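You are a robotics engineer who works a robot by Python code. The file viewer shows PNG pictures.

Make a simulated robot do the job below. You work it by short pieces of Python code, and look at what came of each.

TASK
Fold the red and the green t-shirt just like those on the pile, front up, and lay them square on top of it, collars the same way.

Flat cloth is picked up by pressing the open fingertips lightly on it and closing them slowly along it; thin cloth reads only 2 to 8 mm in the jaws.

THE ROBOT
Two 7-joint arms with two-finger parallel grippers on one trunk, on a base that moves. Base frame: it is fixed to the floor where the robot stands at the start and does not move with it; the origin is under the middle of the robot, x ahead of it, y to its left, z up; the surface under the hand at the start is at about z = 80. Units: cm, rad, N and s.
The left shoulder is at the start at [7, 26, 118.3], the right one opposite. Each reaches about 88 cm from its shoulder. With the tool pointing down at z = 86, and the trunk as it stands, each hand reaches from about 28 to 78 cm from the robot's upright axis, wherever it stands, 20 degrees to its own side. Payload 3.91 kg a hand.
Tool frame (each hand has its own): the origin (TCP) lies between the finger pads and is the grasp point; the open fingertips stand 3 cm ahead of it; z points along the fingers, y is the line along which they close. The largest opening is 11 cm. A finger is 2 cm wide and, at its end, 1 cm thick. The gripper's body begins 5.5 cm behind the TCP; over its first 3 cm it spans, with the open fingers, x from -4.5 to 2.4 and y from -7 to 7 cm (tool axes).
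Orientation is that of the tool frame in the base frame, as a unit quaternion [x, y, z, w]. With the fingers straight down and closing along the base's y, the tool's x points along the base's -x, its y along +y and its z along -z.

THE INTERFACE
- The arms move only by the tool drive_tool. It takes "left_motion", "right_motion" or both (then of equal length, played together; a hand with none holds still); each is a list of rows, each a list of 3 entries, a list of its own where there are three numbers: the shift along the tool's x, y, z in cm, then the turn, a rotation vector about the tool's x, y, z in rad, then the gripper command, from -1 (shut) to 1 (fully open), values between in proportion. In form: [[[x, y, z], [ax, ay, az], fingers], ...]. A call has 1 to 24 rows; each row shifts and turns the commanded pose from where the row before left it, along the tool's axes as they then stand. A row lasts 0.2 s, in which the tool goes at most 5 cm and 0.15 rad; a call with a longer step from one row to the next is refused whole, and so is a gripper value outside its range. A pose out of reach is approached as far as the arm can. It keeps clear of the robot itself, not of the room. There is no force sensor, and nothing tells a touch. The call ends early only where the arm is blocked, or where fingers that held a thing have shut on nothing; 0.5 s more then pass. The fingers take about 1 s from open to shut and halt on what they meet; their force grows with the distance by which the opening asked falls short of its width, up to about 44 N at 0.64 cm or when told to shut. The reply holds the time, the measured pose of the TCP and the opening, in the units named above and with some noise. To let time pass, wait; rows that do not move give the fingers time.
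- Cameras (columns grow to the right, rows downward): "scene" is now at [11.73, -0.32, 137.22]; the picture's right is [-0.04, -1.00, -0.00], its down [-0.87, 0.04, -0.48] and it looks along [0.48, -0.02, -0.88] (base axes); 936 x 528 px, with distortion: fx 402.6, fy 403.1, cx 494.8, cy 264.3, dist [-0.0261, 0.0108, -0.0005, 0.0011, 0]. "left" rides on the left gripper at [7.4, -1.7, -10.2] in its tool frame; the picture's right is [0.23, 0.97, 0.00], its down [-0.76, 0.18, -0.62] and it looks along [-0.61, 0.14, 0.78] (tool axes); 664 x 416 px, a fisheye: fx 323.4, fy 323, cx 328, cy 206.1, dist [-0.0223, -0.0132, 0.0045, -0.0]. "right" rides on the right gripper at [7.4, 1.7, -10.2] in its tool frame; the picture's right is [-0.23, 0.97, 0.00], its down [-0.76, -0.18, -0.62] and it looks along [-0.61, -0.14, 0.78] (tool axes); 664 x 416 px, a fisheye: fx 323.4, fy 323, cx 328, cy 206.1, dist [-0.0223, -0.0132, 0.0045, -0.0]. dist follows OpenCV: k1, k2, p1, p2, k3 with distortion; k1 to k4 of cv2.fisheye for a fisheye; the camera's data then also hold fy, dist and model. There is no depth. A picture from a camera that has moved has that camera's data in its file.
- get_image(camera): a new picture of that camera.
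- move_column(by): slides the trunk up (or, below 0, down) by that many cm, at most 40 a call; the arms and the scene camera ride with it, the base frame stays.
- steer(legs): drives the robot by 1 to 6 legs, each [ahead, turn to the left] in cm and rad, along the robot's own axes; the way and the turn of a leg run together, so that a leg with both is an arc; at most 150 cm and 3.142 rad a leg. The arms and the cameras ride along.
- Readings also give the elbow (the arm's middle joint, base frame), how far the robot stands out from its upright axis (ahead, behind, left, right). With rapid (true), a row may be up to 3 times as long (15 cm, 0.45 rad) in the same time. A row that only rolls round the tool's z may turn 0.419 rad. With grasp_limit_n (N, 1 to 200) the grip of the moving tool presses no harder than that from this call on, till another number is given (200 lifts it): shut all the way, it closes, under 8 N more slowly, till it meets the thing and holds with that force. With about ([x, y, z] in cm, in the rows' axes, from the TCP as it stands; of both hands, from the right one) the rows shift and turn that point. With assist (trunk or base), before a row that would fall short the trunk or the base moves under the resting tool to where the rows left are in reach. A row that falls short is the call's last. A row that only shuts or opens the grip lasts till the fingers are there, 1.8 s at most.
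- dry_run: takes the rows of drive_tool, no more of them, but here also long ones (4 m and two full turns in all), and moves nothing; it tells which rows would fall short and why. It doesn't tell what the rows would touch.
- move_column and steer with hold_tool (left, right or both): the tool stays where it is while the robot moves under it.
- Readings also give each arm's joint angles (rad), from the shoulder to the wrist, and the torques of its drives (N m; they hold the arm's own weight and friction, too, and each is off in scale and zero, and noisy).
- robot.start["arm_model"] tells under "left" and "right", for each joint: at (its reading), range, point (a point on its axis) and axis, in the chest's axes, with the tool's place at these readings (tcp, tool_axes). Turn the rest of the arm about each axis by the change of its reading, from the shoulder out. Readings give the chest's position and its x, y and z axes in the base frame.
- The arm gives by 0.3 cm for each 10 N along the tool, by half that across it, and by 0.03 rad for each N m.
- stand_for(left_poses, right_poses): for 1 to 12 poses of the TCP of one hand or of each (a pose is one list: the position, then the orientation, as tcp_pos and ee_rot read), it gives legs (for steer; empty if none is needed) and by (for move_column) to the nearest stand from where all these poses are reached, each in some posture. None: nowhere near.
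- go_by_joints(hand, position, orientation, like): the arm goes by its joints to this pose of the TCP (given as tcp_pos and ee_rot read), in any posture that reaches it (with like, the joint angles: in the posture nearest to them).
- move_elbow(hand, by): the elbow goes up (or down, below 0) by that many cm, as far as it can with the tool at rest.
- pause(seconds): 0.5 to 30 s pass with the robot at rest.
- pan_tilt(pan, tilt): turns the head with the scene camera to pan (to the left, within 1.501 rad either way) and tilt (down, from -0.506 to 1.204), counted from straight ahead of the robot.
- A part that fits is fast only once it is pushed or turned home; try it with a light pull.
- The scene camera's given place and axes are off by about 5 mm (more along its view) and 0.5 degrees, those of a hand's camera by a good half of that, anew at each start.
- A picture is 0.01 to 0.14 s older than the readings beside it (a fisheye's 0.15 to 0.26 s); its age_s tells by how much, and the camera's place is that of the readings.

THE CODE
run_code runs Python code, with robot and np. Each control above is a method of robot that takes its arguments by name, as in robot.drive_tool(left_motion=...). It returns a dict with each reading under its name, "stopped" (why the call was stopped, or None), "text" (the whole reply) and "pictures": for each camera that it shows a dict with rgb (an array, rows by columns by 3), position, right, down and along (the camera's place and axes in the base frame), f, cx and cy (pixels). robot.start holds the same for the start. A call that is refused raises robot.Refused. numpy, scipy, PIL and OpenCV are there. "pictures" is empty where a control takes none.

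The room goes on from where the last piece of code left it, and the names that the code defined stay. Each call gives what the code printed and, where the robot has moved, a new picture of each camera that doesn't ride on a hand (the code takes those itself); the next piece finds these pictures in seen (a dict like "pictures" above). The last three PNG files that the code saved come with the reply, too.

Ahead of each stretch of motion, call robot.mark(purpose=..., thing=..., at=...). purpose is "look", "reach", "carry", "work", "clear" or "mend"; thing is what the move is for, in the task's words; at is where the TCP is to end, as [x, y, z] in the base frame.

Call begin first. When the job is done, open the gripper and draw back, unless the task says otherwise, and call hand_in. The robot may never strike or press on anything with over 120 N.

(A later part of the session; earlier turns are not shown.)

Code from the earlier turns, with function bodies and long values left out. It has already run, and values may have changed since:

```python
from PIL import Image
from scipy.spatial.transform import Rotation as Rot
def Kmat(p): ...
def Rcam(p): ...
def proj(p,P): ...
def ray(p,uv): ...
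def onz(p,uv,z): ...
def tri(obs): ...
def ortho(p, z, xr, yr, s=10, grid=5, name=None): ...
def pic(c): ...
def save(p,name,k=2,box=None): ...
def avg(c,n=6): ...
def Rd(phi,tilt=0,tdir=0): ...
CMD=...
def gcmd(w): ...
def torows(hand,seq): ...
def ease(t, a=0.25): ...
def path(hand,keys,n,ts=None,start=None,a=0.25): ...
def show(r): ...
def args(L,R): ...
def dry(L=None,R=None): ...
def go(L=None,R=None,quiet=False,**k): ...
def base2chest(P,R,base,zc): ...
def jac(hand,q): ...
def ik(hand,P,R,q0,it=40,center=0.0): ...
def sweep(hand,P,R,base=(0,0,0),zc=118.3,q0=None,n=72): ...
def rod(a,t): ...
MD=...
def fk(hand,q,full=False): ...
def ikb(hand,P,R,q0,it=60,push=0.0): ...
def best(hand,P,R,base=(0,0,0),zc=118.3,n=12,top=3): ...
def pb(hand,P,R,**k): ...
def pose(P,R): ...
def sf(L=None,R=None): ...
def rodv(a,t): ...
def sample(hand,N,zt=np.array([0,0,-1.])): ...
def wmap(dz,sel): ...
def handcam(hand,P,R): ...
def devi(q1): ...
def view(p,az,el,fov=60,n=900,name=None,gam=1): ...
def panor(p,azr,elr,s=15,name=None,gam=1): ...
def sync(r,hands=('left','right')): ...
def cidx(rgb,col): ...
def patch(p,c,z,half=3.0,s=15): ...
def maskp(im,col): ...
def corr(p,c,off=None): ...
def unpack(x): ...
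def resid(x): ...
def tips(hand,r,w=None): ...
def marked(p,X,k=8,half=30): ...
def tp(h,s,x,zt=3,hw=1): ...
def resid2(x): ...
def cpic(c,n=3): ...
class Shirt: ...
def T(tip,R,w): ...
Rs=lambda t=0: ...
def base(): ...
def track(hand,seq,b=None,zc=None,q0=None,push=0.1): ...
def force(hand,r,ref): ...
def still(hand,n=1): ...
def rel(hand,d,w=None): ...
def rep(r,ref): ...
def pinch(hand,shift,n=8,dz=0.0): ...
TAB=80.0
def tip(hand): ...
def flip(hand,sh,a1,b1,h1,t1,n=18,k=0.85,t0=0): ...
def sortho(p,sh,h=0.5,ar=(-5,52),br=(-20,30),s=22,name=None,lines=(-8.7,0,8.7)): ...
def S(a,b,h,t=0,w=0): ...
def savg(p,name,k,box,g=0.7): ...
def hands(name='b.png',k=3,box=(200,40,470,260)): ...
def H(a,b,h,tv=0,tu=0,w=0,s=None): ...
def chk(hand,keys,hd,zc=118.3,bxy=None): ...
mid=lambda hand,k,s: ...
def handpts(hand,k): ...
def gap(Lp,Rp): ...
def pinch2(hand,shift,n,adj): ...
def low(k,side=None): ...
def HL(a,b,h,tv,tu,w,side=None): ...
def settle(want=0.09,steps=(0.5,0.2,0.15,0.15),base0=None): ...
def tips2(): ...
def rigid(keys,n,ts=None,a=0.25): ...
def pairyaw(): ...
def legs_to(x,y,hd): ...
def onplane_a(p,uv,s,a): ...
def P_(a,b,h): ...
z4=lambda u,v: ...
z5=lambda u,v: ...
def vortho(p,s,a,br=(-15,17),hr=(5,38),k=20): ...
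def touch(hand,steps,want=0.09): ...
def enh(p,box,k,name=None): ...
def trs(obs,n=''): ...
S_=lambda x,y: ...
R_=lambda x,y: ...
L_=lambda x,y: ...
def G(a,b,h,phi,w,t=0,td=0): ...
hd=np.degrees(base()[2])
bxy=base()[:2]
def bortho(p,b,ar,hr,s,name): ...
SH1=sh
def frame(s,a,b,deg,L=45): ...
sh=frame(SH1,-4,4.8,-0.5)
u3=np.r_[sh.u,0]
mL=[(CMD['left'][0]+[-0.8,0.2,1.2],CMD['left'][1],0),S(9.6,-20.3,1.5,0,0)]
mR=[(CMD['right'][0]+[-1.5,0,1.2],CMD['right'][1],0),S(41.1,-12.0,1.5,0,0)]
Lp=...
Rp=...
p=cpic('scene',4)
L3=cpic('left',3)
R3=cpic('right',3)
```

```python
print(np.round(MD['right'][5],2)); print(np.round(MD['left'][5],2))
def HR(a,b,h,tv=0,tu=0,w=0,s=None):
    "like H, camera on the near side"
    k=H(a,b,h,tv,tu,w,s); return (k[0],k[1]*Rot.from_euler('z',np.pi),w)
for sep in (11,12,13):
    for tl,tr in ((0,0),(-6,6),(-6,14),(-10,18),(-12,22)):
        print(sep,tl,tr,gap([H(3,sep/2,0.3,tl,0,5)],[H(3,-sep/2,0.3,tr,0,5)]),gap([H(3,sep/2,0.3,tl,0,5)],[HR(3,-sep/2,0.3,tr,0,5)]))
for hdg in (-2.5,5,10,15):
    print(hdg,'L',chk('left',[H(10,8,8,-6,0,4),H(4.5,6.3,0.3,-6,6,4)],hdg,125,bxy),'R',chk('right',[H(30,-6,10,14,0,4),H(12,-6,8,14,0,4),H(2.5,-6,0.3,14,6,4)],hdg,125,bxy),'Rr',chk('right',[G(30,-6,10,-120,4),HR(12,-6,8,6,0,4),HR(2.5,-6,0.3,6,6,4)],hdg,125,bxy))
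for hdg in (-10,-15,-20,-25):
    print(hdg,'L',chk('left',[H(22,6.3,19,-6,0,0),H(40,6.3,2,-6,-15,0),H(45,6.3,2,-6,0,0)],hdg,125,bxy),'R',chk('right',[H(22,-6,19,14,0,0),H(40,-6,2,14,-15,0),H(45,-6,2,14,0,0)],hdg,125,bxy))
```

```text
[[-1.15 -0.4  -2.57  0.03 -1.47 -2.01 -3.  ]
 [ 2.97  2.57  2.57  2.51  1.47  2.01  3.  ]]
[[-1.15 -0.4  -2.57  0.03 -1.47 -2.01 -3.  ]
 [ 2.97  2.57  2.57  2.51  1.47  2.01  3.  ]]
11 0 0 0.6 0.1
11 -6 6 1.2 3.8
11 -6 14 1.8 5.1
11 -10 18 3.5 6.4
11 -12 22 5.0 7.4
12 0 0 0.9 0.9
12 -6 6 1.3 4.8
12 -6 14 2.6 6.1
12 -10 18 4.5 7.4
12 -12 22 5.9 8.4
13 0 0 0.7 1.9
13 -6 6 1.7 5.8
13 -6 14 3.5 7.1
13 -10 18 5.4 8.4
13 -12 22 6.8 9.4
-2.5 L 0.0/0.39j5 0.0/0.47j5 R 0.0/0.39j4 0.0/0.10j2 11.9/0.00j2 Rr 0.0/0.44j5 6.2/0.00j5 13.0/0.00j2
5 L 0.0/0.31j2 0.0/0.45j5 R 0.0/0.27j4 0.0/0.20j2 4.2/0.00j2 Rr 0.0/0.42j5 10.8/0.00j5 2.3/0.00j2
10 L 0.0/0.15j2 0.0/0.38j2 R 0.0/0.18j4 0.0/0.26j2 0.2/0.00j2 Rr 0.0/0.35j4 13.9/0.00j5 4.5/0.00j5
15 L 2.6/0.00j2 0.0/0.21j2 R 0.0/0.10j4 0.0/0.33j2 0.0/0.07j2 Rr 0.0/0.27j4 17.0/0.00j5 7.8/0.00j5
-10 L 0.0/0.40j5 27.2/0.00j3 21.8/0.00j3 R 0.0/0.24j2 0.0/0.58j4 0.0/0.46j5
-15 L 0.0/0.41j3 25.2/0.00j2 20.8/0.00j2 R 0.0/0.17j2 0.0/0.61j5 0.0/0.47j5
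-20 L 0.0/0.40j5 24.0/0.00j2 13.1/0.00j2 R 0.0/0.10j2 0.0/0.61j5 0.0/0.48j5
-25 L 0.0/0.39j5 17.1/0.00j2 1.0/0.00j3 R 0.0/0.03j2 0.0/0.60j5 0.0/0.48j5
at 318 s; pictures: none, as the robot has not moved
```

```python
import itertools
def best(hand,k,hdg,zc,bxy,seeds):
    Pc,Rc=base2chest(k[0],k[1],(bxy[0],bxy[1],np.radians(hdg)),zc); lo,hi=MD[hand][5]; out=[]
    for q0 in seeds:
        q=np.array(q0,float)
        for it in range(3): q,e,el=ikb(hand,Pc,Rc,q,40,0.15)
        m=np.minimum(q-lo,hi-q); out.append((round(e,1),-m.min(),m.argmin()+1,q))
    e,m,j,q=min(out,key=lambda x:x[:2]); return f'{e:.1f}/{-m:.2f}j{j}'
SL=[[1.55,0.15,-2.11,1.83,-1.04,-0.15,0.18],[1.5,-0.2,-2.2,1.1,-1.0,0.2,-0.3]]; SR=[[1.47,-0.36,-2.04,1.22,-1.13,0.05,-0.07],[1.63,0.17,-2.27,1.75,-1.22,-0.1,-0.12]]
for zc in (118,125,132):
    for hdg in (8,12,16,20):
        print(zc,hdg,'L',best('left',H(4.6,6.3,0.3,-8,5,4),hdg,zc,bxy,SL),'R',best('right',H(2.5,-6,0.3,16,5,4),hdg,zc,bxy,SR),'| apex',best('left',H(22,6.3,19,-8,0,4),hdg,zc,bxy,SL),best('right',H(22,-6,19,16,0,4),hdg,zc,bxy,SR))
    for hdg in (-5,-15,-22,-27,-32):
        print(zc,hdg,'apex',best('left',H(22,6.3,19,-8,0,4),hdg,zc,bxy,SL),best('right',H(22,-6,19,16,0,4),hdg,zc,bxy,SR),'end L',best('left',H(40,6.3,1.5,-8,-10,4),hdg,zc,bxy,SL),best('left',H(46,6.3,1.5,-8,0,4),hdg,zc,bxy,SL),'R',best('right',H(40,-6,1.5,16,-10,4),hdg,zc,bxy,SR))
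```

```text
118 8 L 0.0/0.41j5 R 1.2/0.00j2 | apex 5.0/0.00j2 0.0/0.23j4
118 12 L 0.0/0.31j2 R 0.0/0.03j2 | apex 9.9/0.00j2 0.0/0.16j4
118 16 L 0.0/0.18j2 R 0.0/0.08j2 | apex 13.7/0.00j2 0.0/0.09j4
118 20 L 0.0/0.03j2 R 0.0/0.14j2 | apex 17.7/0.00j2 0.0/0.02j4
118 -5 apex 0.0/0.29j2 0.0/0.34j2 end L 20.7/0.00j2 18.4/0.00j2 R 0.0/0.35j4
118 -15 apex 0.0/0.38j3 0.0/0.20j2 end L 18.1/0.00j2 16.8/0.00j2 R 0.0/0.52j4
118 -22 apex 0.0/0.37j3 0.0/0.10j2 end L 8.3/0.00j2 6.8/0.00j2 R 0.0/0.55j5
118 -27 apex 0.0/0.36j5 0.0/0.03j2 end L 0.0/0.10j3 0.0/0.12j2 R 0.0/0.54j2
118 -32 apex 0.0/0.33j5 2.8/0.00j2 end L 0.0/0.26j3 0.0/0.33j2 R 0.0/0.45j2
125 8 L 0.0/0.40j2 R 0.9/0.00j2 | apex 5.6/0.00j2 0.0/0.24j4
125 12 L 0.0/0.27j2 R 0.0/0.03j2 | apex 11.1/0.00j2 0.0/0.17j4
125 16 L 0.0/0.11j2 R 0.0/0.09j2 | apex 15.3/0.00j2 0.0/0.10j4
125 20 L 2.1/0.00j2 R 0.0/0.14j2 | apex 19.3/0.00j2 0.0/0.03j4
125 -5 apex 0.0/0.30j2 0.0/0.30j2 end L 23.2/0.00j2 21.2/0.00j2 R 0.0/0.48j4
125 -15 apex 0.0/0.40j3 0.0/0.17j2 end L 23.6/0.00j2 17.8/0.00j2 R 0.0/0.57j5
125 -22 apex 0.0/0.40j5 0.0/0.07j2 end L 15.2/0.00j2 15.5/0.00j2 R 0.0/0.57j5
125 -27 apex 0.0/0.38j5 0.0/0.00j2 end L 4.1/0.00j3 3.6/0.00j3 R 0.0/0.55j2
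125 -32 apex 0.0/0.36j5 4.1/0.00j2 end L 0.0/0.24j3 0.0/0.26j2 R 0.0/0.45j2
132 8 L 0.0/0.32j2 R 0.0/0.01j2 | apex 7.1/0.00j2 0.0/0.30j4
132 12 L 0.0/0.15j2 R 0.0/0.06j2 | apex 12.4/0.00j2 0.0/0.24j4
132 16 L 3.1/0.00j3 R 0.0/0.11j2 | apex 16.6/0.00j2 0.0/0.17j4
132 20 L 13.1/0.00j2 R 0.0/0.17j2 | apex 20.6/0.00j2 0.0/0.10j4
132 -5 apex 0.0/0.30j2 0.0/0.28j2 end L 25.7/0.00j2 23.7/0.00j2 R 0.0/0.64j5
132 -15 apex 0.0/0.41j5 0.0/0.15j2 end L 24.0/0.00j2 19.9/0.00j2 R 0.0/0.62j5
132 -22 apex 0.0/0.41j5 0.0/0.06j2 end L 25.8/0.00j3 18.9/0.00j2 R 0.0/0.61j5
132 -27 apex 0.0/0.40j5 0.5/0.00j2 end L 16.1/0.00j3 17.3/0.00j3 R 0.0/0.55j2
132 -32 apex 0.0/0.38j5 4.6/0.00j2 end L 3.1/0.00j3 3.3/0.00j3 R 0.0/0.45j2
at 318 s; pictures: none, as the robot has not moved
```

```python
TL,TR=-9,17
robot.mark(purpose='reach',thing='red t-shirt',at=list(map(float,H(4.7,6,0.3,TL,5,4)[0])))
r=robot.steer(legs=[[0,float(np.radians(14)-base()[2])]]); sync(r); show(r)
hd=np.degrees(base()[2]); bxy=base()[:2]; print(hd,bxy)
print([np.round(sh.ab(t),1) for t in tips2()])
Lp=path('left',[H(2,8,7,TL,3,4.2),H(4.7,6.0,2.6,TL,5,4.2)],20); Rp=path('right',[H(10,-6,8,TR,3,4.2),H(2.6,-6.2,2.6,TR,5,4.2)],20)
print(chk('left',Lp[::2],hd,125,bxy)); print(chk('right',Rp[::2],hd,125,bxy)); print(gap(Lp,Rp)); d=dry(Lp,Rp)
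```

```text
left [59.99, -4.97, 95.02] err [0. 0. 0.] [0. 0. 0.] w 4.59 q [1.71, 0.129, -2.009, 1.318, -1.19, 0.237, -1.37] tau [30.91, 1.21, 8.91, -0.7, -0.18, 0.16, -0.07] elb [41.9, 9.0, 129.1]
right [58.49, -39.57, 94.0] err [0. 0. 0.] [0. 0. 0.] w 4.55 q [1.74, 0.538, -2.021, 1.902, -1.18, 0.019, 0.77] tau [20.52, 0.15, 6.43, 0.83, 0.19, 0.16, 0.14] elb [55.1, -61.0, 129.5]
t 319.9 stopped None base [5.29, -28.89, 0.245] chest [5.33, -29.16, 125.16] out [67.0, 28.0, 36.0, 51.0]
14.03746598070517 (5.33, -29.16)
[array([-4.6,  6.2]), array([29.9,  2.8])]
0.0/0.40j5 0.0/0.39j5 0.0/0.38j5 0.0/0.33j2 0.0/0.27j2 0.0/0.22j2 0.0/0.19j2 0.0/0.19j2 0.0/0.20j2 0.0/0.21j2
0.0/0.40j5 0.0/0.40j5 0.0/0.40j5 0.0/0.39j5 0.0/0.38j5 0.0/0.31j2 0.0/0.21j2 0.0/0.13j2 0.0/0.08j2 0.0/0.05j2
4.1
left_motion max step 0.99 0.091
right_motion max step 2.3 0.082
every row is in reach
at 320 s; pictures: scene
```

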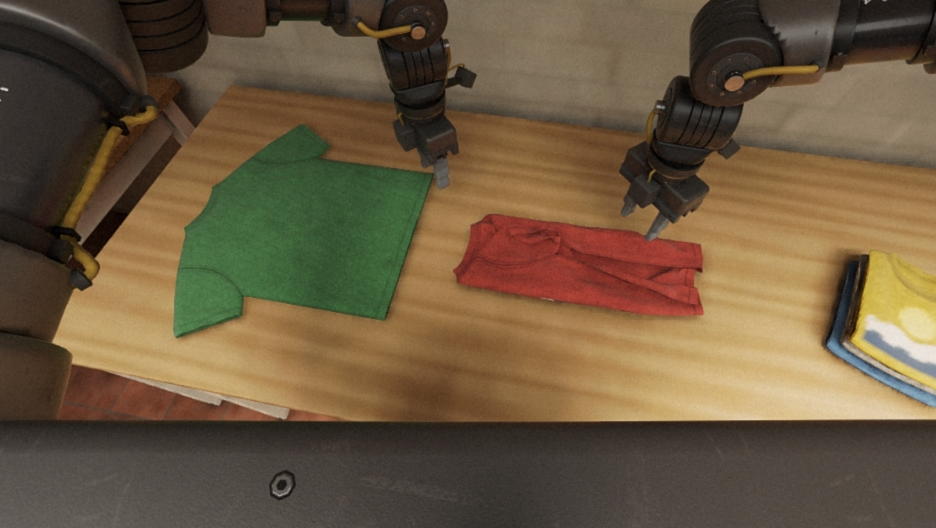

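```python
p=cpic('scene',3); a0=sortho(p,sh,0.7,(-3,13),(-10,10),28)
r=go(Lp,Rp)
L3=cpic('left',3);R3=cpic('right',3)
a=sortho(L3,sh,0.5,(-3,13),(-10,10),28); b=sortho(R3,sh,0.5,(-3,13),(-10,10),28)
Image.fromarray(np.hstack([a0,a,b])).save('a.png')
```

```text
left [60.68, -13.89, 85.5] err [-0.06  0.09 -0.05] [ 0.005 -0.    -0.001] w 4.29 q [1.468, -0.19, -2.08, 0.754, -1.196, 0.445, -0.75] tau [29.77, -1.61, 6.54, -1.04, -0.11, 0.35, -0.2] elb [43.4, -2.9, 120.0]
right [47.08, -12.51, 85.44] err [-0.02  0.13 -0.02] [-0.004 -0.    -0.002] w 4.25 q [1.55, -0.368, -2.115, 1.485, -1.251, -0.199, 0.49] tau [18.71, 0.94, 5.2, 0.61, -0.37, -0.11, 0.26] elb [47.7, -28.7, 122.9]
t 324.4 stopped None base [5.29, -28.89, 0.245] chest [5.29, -29.0, 125.25] out [69.0, 28.0, 33.0, 33.0]
at 324 s; pictures: scene, a.png
```

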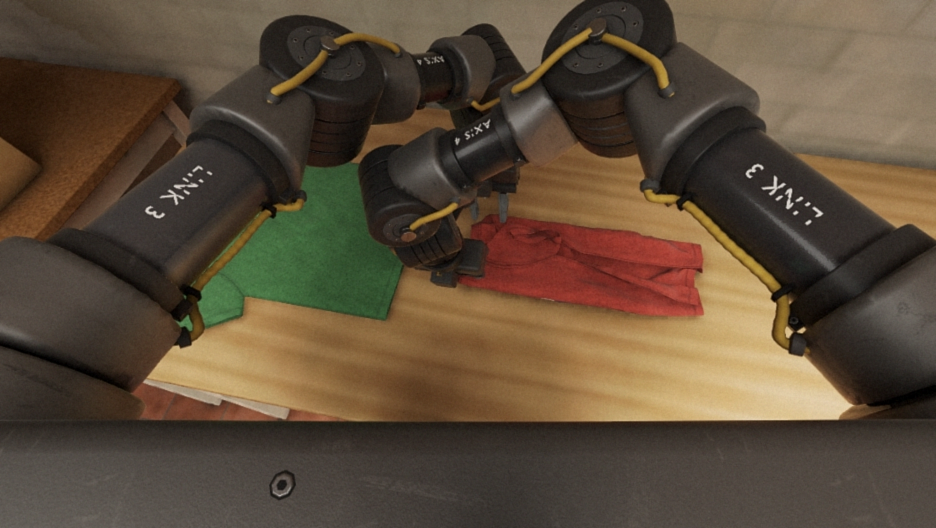

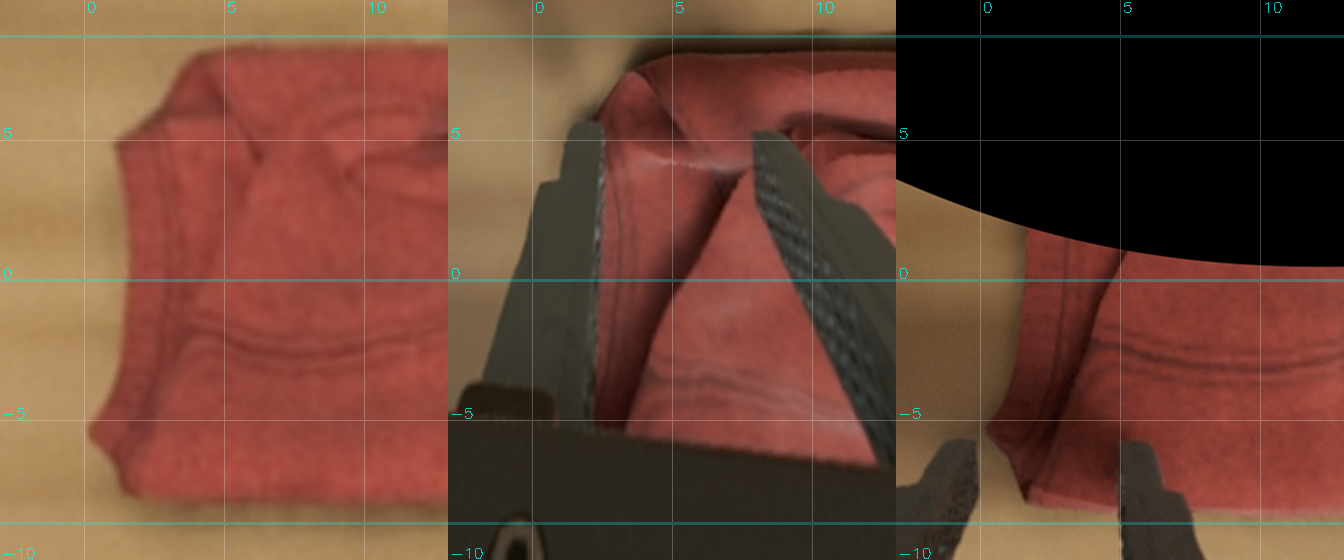

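```python
Lp=path('left',[HL(6.5,6.5,0.5,TL,2,3.8)],6); Rp=path('right',[HL(4.3,-6.3,0.45,TR,0,3.9)],6)
robot.mark(purpose='reach',thing='red t-shirt',at=list(map(float,Lp[-1][0])))
r=go(Lp,Rp,quiet=True); dz={h:r[h+'_tcp_pos'][2]-CMD[h][0][2] for h in ('left','right')}; print(dz)
L3=cpic('left',2);R3=cpic('right',2); hands('a.png')
```

```text
{'left': np.float64(-0.018337863450824443), 'right': np.float64(0.06871402738815391)}
at 327 s; pictures: scene, a.png
```

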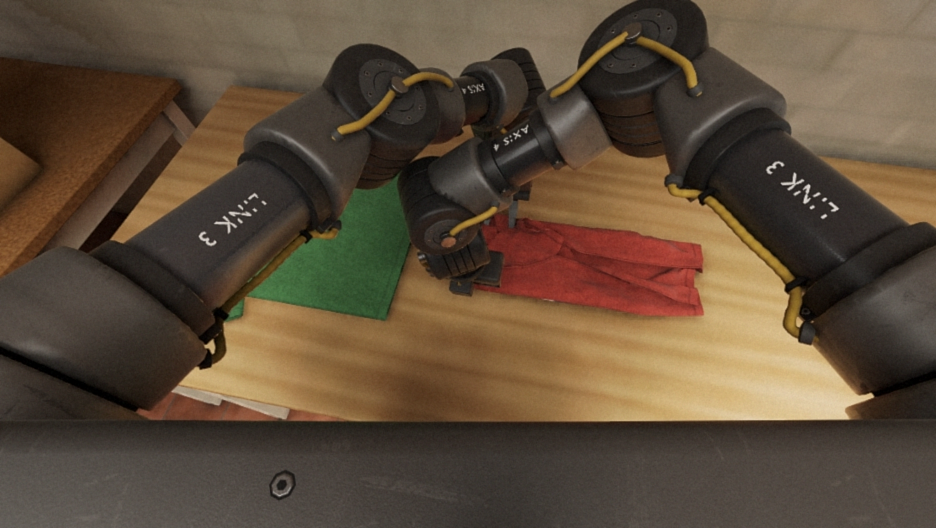

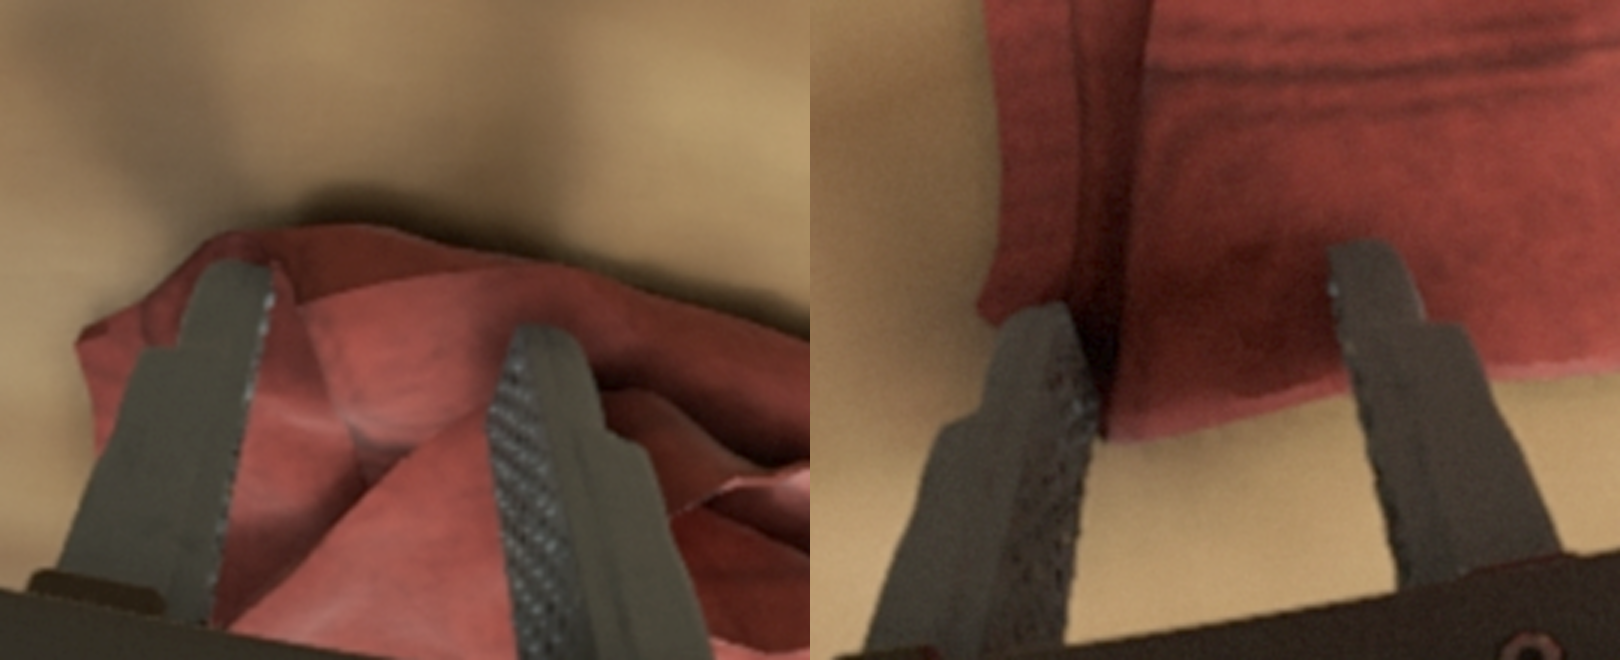

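```python
r=go([rel('left',[0,0,-0.22])],[rel('right',[0,0,-0.14])],quiet=True); dz={h:r[h+'_tcp_pos'][2]-CMD[h][0][2] for h in ('left','right')}; print(dz)
adj={h:float(np.clip(dz[h]-0.19,-0.15,0.1)) for h in dz}
r=go(pinch2('left',1.6*u3,8,adj['left']),pinch2('right',1.65*u3,8,adj['right']))
L3=cpic('left',2);R3=cpic('right',2); hands()
```

```text
{'left': np.float64(-0.018337863450824443), 'right': np.float64(0.11871402738815107)}
left [61.44, -17.35, 83.47] err [0.01 0.15 0.13] [0.001 0.002 0.002] w 0.26 q [1.464, -0.379, -2.47, 0.632, -0.949, 0.74, -0.529] tau [26.16, -1.63, 5.14, -2.53, 0.08, 0.09, -0.21] elb [42.6, -9.2, 119.1]
right [47.1, -16.14, 83.55] err [-0.1   0.1   0.15] [-0.004 -0.002 -0.003] w 0.37 q [1.522, -0.241, -2.14, 1.663, -1.175, -0.353, 0.545] tau [17.34, 0.48, 4.66, 1.4, -0.29, 0.32, 0.2] elb [50.5, -32.7, 121.7]
t 330.7 stopped None base [5.28, -28.89, 0.245] chest [5.21, -29.02, 125.17] out [69.0, 28.0, 33.0, 33.0]
at 331 s; pictures: scene, b.png
```

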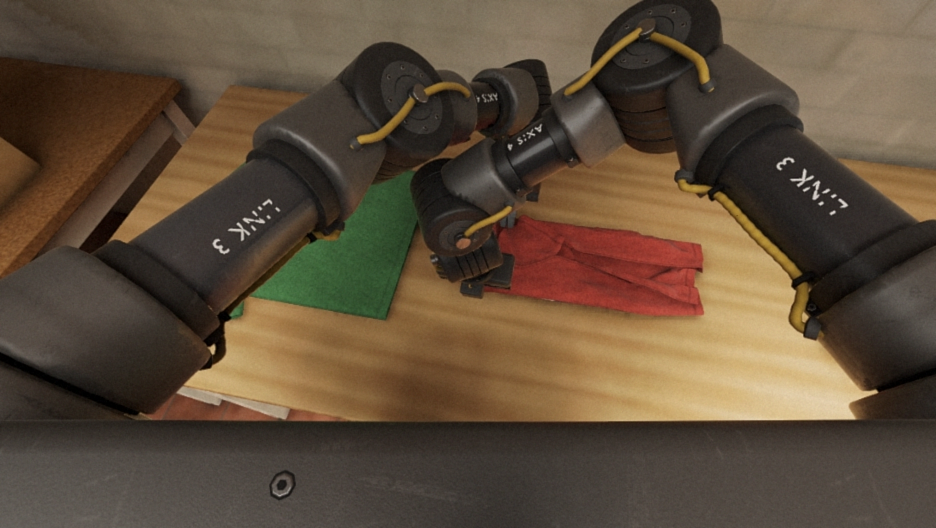

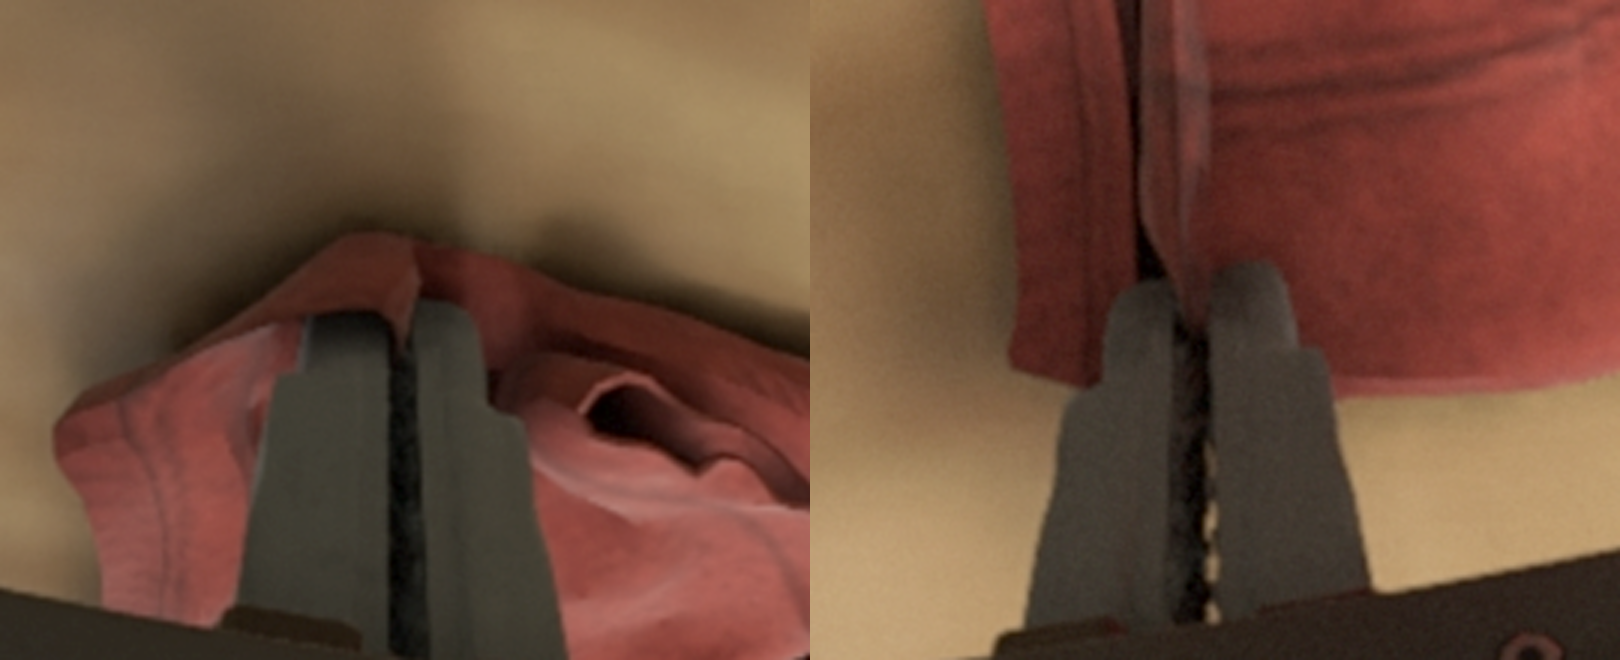

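```python
print([np.round(sh.ab(t),1) for t in tips2()])
def rng(hand,k,zc=125):
    ok=[h for h in range(-36,22,2) if (lambda s: float(s.split('/')[0])<0.05 and float(s.split('/')[1].split('j')[0])>=0.03)(best(hand,k,h,zc,bxy,SL if hand=='left' else SR))]
    return (min(ok),max(ok)) if ok else None
for a,h,tu in ((7,0.5,0),(8.5,6,0),(8.5,6,12),(12,11,0),(12,11,15),(17,14.5,0),(17,14.5,15),(22,15.5,0),(28,14,0),(33,10,0),(37,2,-10)):
    print(a,h,tu,rng('left',H(a+1,6.5,h,TL,tu,0)),rng('right',H(a-1,-6.3,h,TR,tu,0)))
```

```text
[array([8.1, 6.5]), array([ 6. , -6.3])]
7 0.5 0 (-36, 12) (2, 20)
code7:21: RuntimeWarning: divide by zero encountered in scalar divide
  q=np.clip(q+dq*min(1,0.4/np.abs(dq).max()),lo,hi)
8.5 6 0 (-36, 12) (2, 20)
8.5 6 12 (-36, 18) (14, 20)
12 11 0 (-36, 10) (-4, 20)
12 11 15 (-36, 18) (10, 20)
17 14.5 0 (-36, 6) (-14, 20)
17 14.5 15 (-36, 14) (2, 20)
22 15.5 0 (-36, 2) (-22, 20)
28 14 0 (-36, -6) (-32, 16)
33 10 0 (-36, -12) (-36, 14)
37 2 -10 (-36, -26) (-36, 20)
at 331 s; pictures: none, as the robot has not moved
```

```python
Lp,Rp=rigid([(sh.w(8.3,0.3,6),6,0),(sh.w(12.5,0.8,12.5),13,0)],12)
print(chk('left',Lp[::2],hd,125,bxy)); print(chk('right',Rp[::2],hd,125,bxy)); d=dry(Lp,Rp)
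robot.mark(purpose='work',thing='red t-shirt',at=list(map(float,Lp[-1][0])))
if 'every row' in d['text']:
    r=go(Lp,Rp)
    p=cpic('scene',3); savg(p,'a.png',3,(330,100,750,360),0.8)
    L3=cpic('left',2);R3=cpic('right',2)
    Image.fromarray(np.hstack([L3['rgb'],R3['rgb']])).resize((1992,624),Image.BICUBIC).save('b.png')
```

```text
0.0/0.02j2 0.0/0.05j2 0.0/0.07j2 0.0/0.07j2 0.0/0.05j2 0.0/0.03j2
0.0/0.18j2 0.0/0.19j2 0.0/0.22j2 0.0/0.26j2 0.0/0.31j2 0.0/0.36j2
left_motion max step 1.47 0.027
right_motion max step 1.63 0.027
every row is in reach
left [62.38, -21.25, 95.26] err [-0.01  0.11 -0.12] [ 0.    -0.    -0.004] w 0.22 q [1.686, -0.386, -2.257, 0.724, -1.143, 0.761, -0.337] tau [29.59, 2.55, 5.8, -3.15, -0.23, 0.31, -0.16] elb [42.9, -9.9, 127.0]
right [48.26, -23.24, 95.55] err [0.02 0.09 0.1 ] [-0.001  0.    -0.002] w 0.33 q [1.801, 0.005, -2.011, 2.115, -1.211, -0.284, 0.466] tau [18.53, 2.25, 5.83, 0.96, -0.23, -0.09, 0.21] elb [53.8, -41.1, 132.4]
t 333.5 stopped None base [5.29, -28.89, 0.245] chest [5.3, -29.03, 125.07] out [69.0, 28.0, 33.0, 33.0]
at 334 s; pictures: scene, a.png, b.png
```

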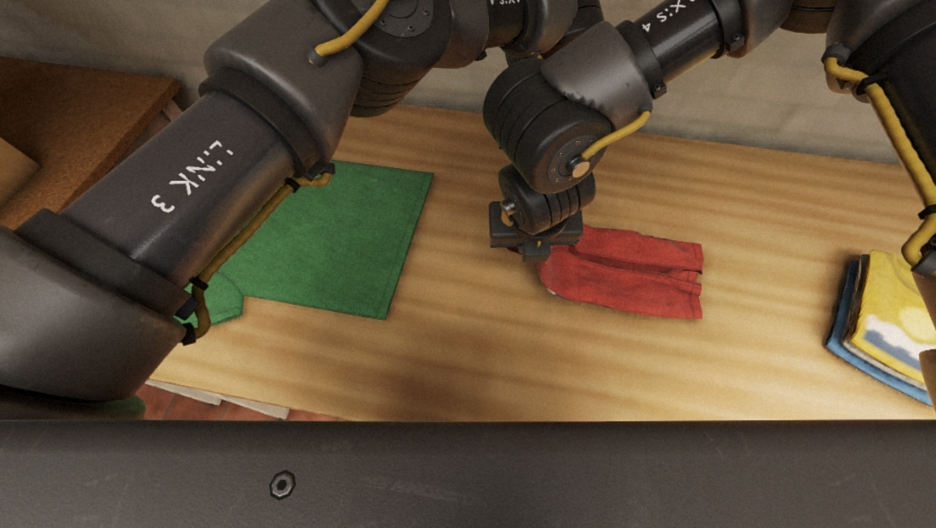

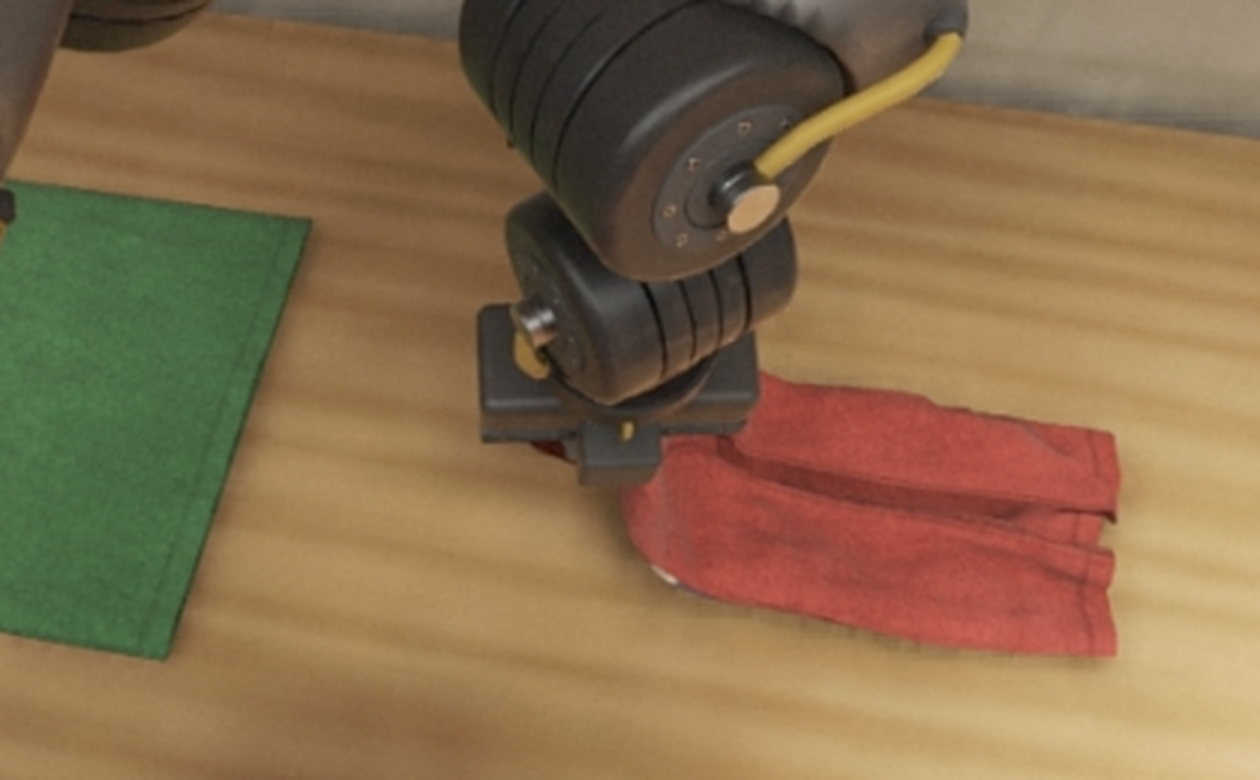

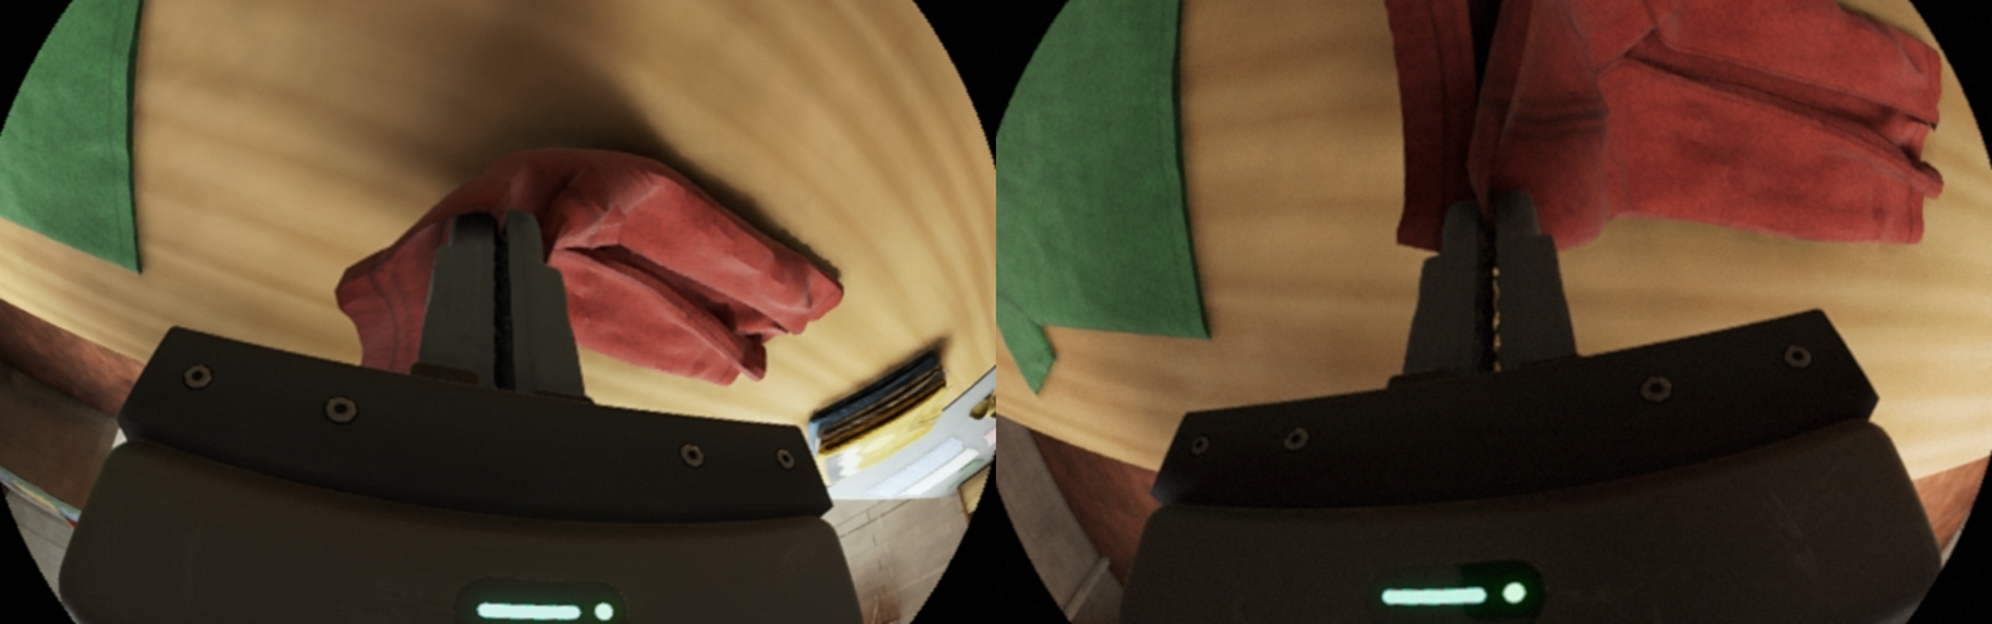

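```python
robot.mark(purpose='work',thing='red t-shirt',at=list(map(float,sh.w(31,-1,15.5))))
r=robot.steer(legs=[[0,float(np.radians(-20.5))]]); sync(r); show(r)
print([np.round(np.r_[sh.ab(t),t[2]-TAB],1) for t in tips2()],pairyaw()+90-sh.av)
r=robot.steer(legs=[[0,float(np.radians(-30)-base()[2])]],hold_tool='both'); sync(r); show(r)
hd=np.degrees(base()[2]); bxy=base()[:2]
print([np.round(np.r_[sh.ab(t),t[2]-TAB],1) for t in tips2()],pairyaw()+90-sh.av)
p=cpic('scene',3); sortho(p,sh,0.8,(10,52),(-14,14),24,'a.png')
L3=cpic('left',2);R3=cpic('right',2)
Image.fromarray(np.hstack([L3['rgb'],R3['rgb']])).resize((1992,624),Image.BICUBIC).save('b.png')
```

```text
left [61.49, -41.74, 95.31] err [0. 0. 0.] [0. 0. 0.] w 0.22 q [1.686, -0.377, -2.243, 0.735, -1.143, 0.75, -0.333] tau [29.37, 1.44, 7.12, -2.03, 0.01, 0.35, -0.13] elb [47.4, -24.1, 127.1]
right [47.53, -38.62, 95.47] err [0. 0. 0.] [0. 0. 0.] w 0.33 q [1.799, 0.003, -2.011, 2.115, -1.213, -0.286, 0.466] tau [18.6, 2.01, 5.37, 0.8, -0.34, 0.06, 0.25] elb [46.4, -57.3, 132.4]
t 335.4 stopped None base [5.31, -28.89, -0.113] chest [5.34, -28.91, 125.07] out [69.0, 28.0, 34.0, 33.0]
[array([32.3,  5.2, 12.3]), array([28.4, -7.2, 12.6])] -17.09295274149376
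left [61.37, -42.12, 95.29] err [0. 0. 0.] [0. 0. 0.] w 0.22 q [1.705, 0.374, -1.96, 1.51, -1.196, 0.3, 0.019] tau [28.58, -0.4, 10.34, -0.25, 0.03, 0.26, -0.23] elb [61.3, -19.0, 128.8]
right [47.46, -38.96, 95.46] err [0. 0. 0.] [0. 0. 0.] w 0.33 q [1.772, -0.346, -1.932, 1.707, -1.131, -0.164, 0.03] tau [17.6, 3.31, 6.27, 0.01, -0.05, -0.02, 0.24] elb [35.4, -59.0, 130.9]
t 339.8 stopped None base [5.23, -29.23, -0.535] chest [5.32, -29.0, 125.11] out [65.0, 28.0, 45.0, 33.0]
[array([32.6,  5.1, 12.3]), array([28.8, -7.3, 12.6])] -17.26133358892332
at 340 s; pictures: scene, a.png, b.png
```

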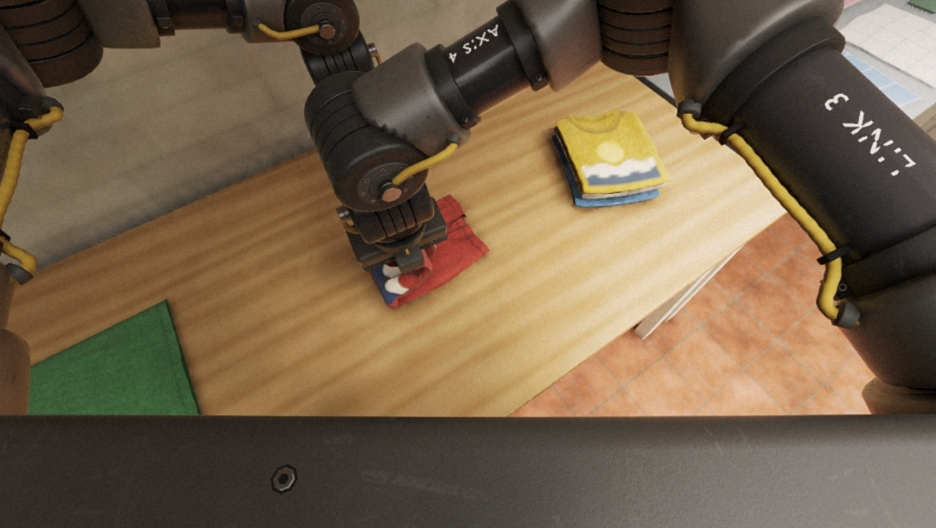

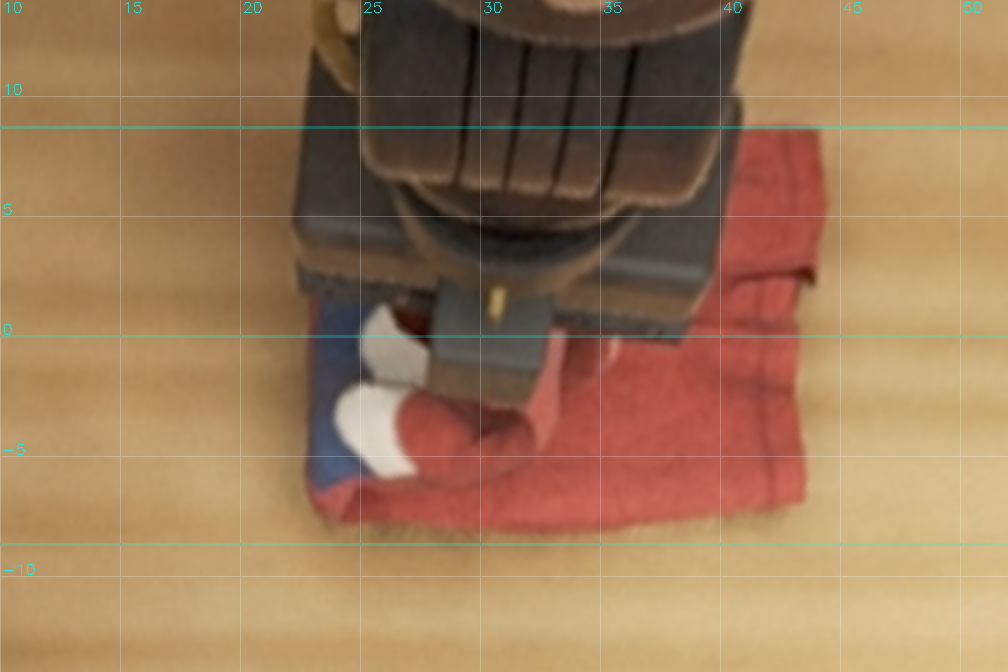

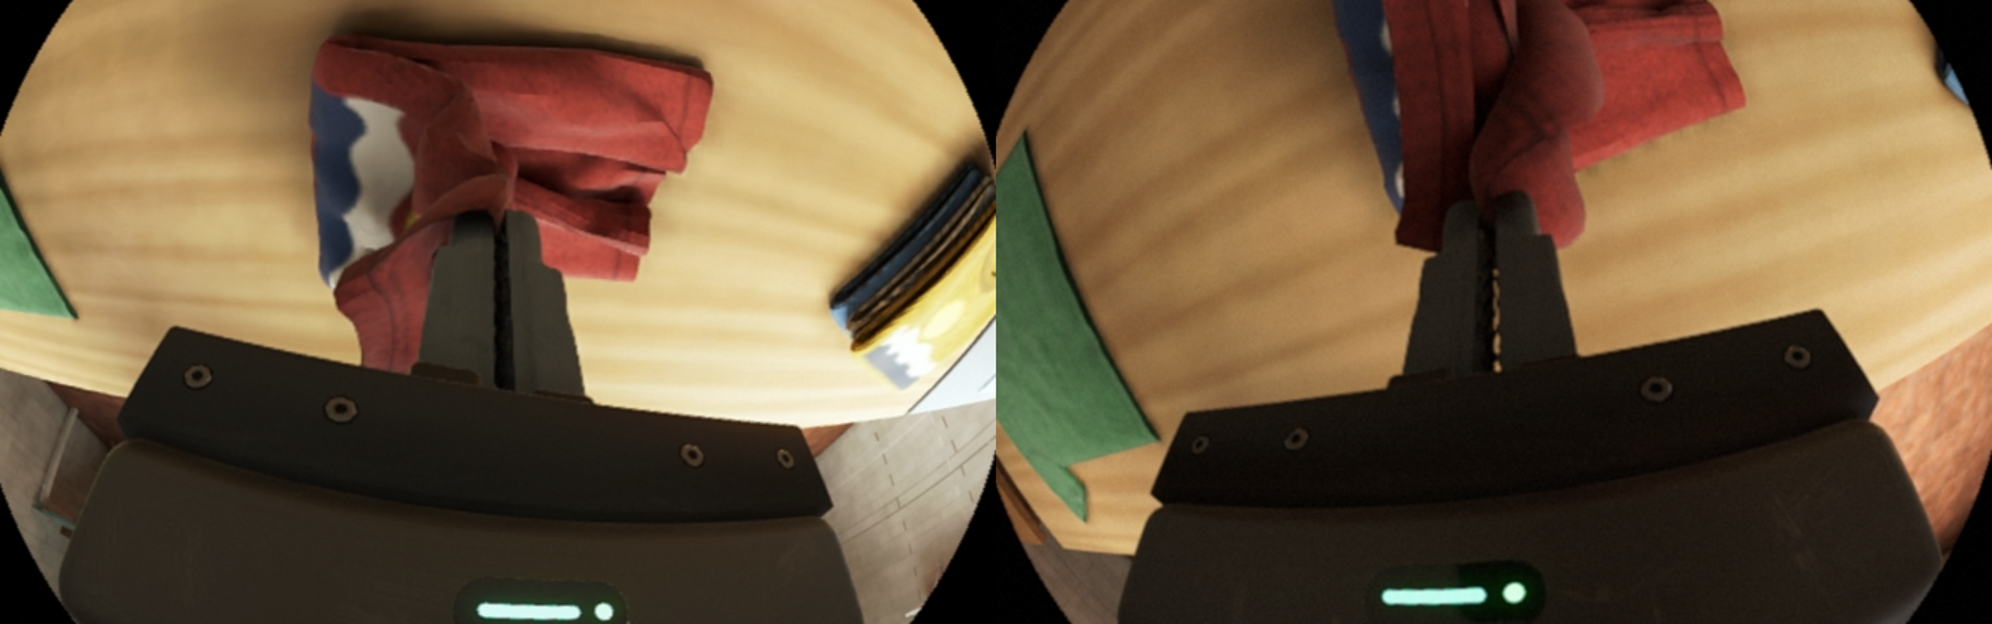

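```python
Lp=path('left',[H(34.6,6.3,8,TL,-6,0),H(36.8,6.7,2.4,TL,-12,0)],12); Rp=path('right',[H(34.2,-6.4,8.2,TR,-6,0),H(38.2,-6.0,2.4,TR,-12,0)],12)
print(chk('left',Lp[::2],hd,125,bxy)); print(chk('right',Rp[::2],hd,125,bxy)); print(gap(Lp,Rp)); d=dry(Lp,Rp)
robot.mark(purpose='work',thing='red t-shirt',at=list(map(float,Lp[-1][0])))
if 'every row' in d['text']:
    r=go(Lp,Rp)
    p=cpic('scene',3); sortho(p,sh,1.5,(15,50),(-14,14),24,'a.png')
    L3=cpic('left',2);R3=cpic('right',2)
    Image.fromarray(np.hstack([L3['rgb'],R3['rgb']])).resize((1992,624),Image.BICUBIC).save('b.png')
    Image.fromarray(np.hstack([sortho(L3,sh,1.5,(18,48),(-12,12),24),sortho(R3,sh,1.5,(18,48),(-12,12),24)])).save('c.png')
```

```text
0.0/0.42j5 0.0/0.40j5 0.0/0.37j5 0.0/0.34j5 0.0/0.30j5 0.0/0.25j3
0.0/0.08j2 0.0/0.15j2 0.0/0.25j2 0.0/0.35j2 0.0/0.42j2 0.0/0.47j2
4.6
left_motion max step 1.26 0.05
right_motion max step 1.64 0.039
every row is in reach
left [63.16, -46.88, 85.35] err [-0.1  -0.02  0.05] [-0.006 -0.002  0.003] w 0.22 q [1.496, -0.066, -2.241, 0.744, -1.271, 0.553, -0.122] tau [30.63, -0.22, 5.65, -1.84, -0.43, 0.26, -0.13] elb [54.2, -33.4, 120.4]
right [49.27, -49.03, 85.26] err [-0.04 -0.01  0.05] [-0.001 -0.002  0.004] w 0.33 q [1.522, 0.019, -2.08, 1.637, -0.728, -0.223, -0.574] tau [20.99, 0.57, 6.44, 1.41, 0.52, 0.12, 0.27] elb [31.6, -72.5, 121.8]
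t 342.6 stopped None base [5.23, -29.23, -0.535] chest [5.29, -29.02, 125.11] out [70.0, 28.0, 32.0, 33.0]
at 344 s; pictures: scene, a.png, b.png, c.png
```

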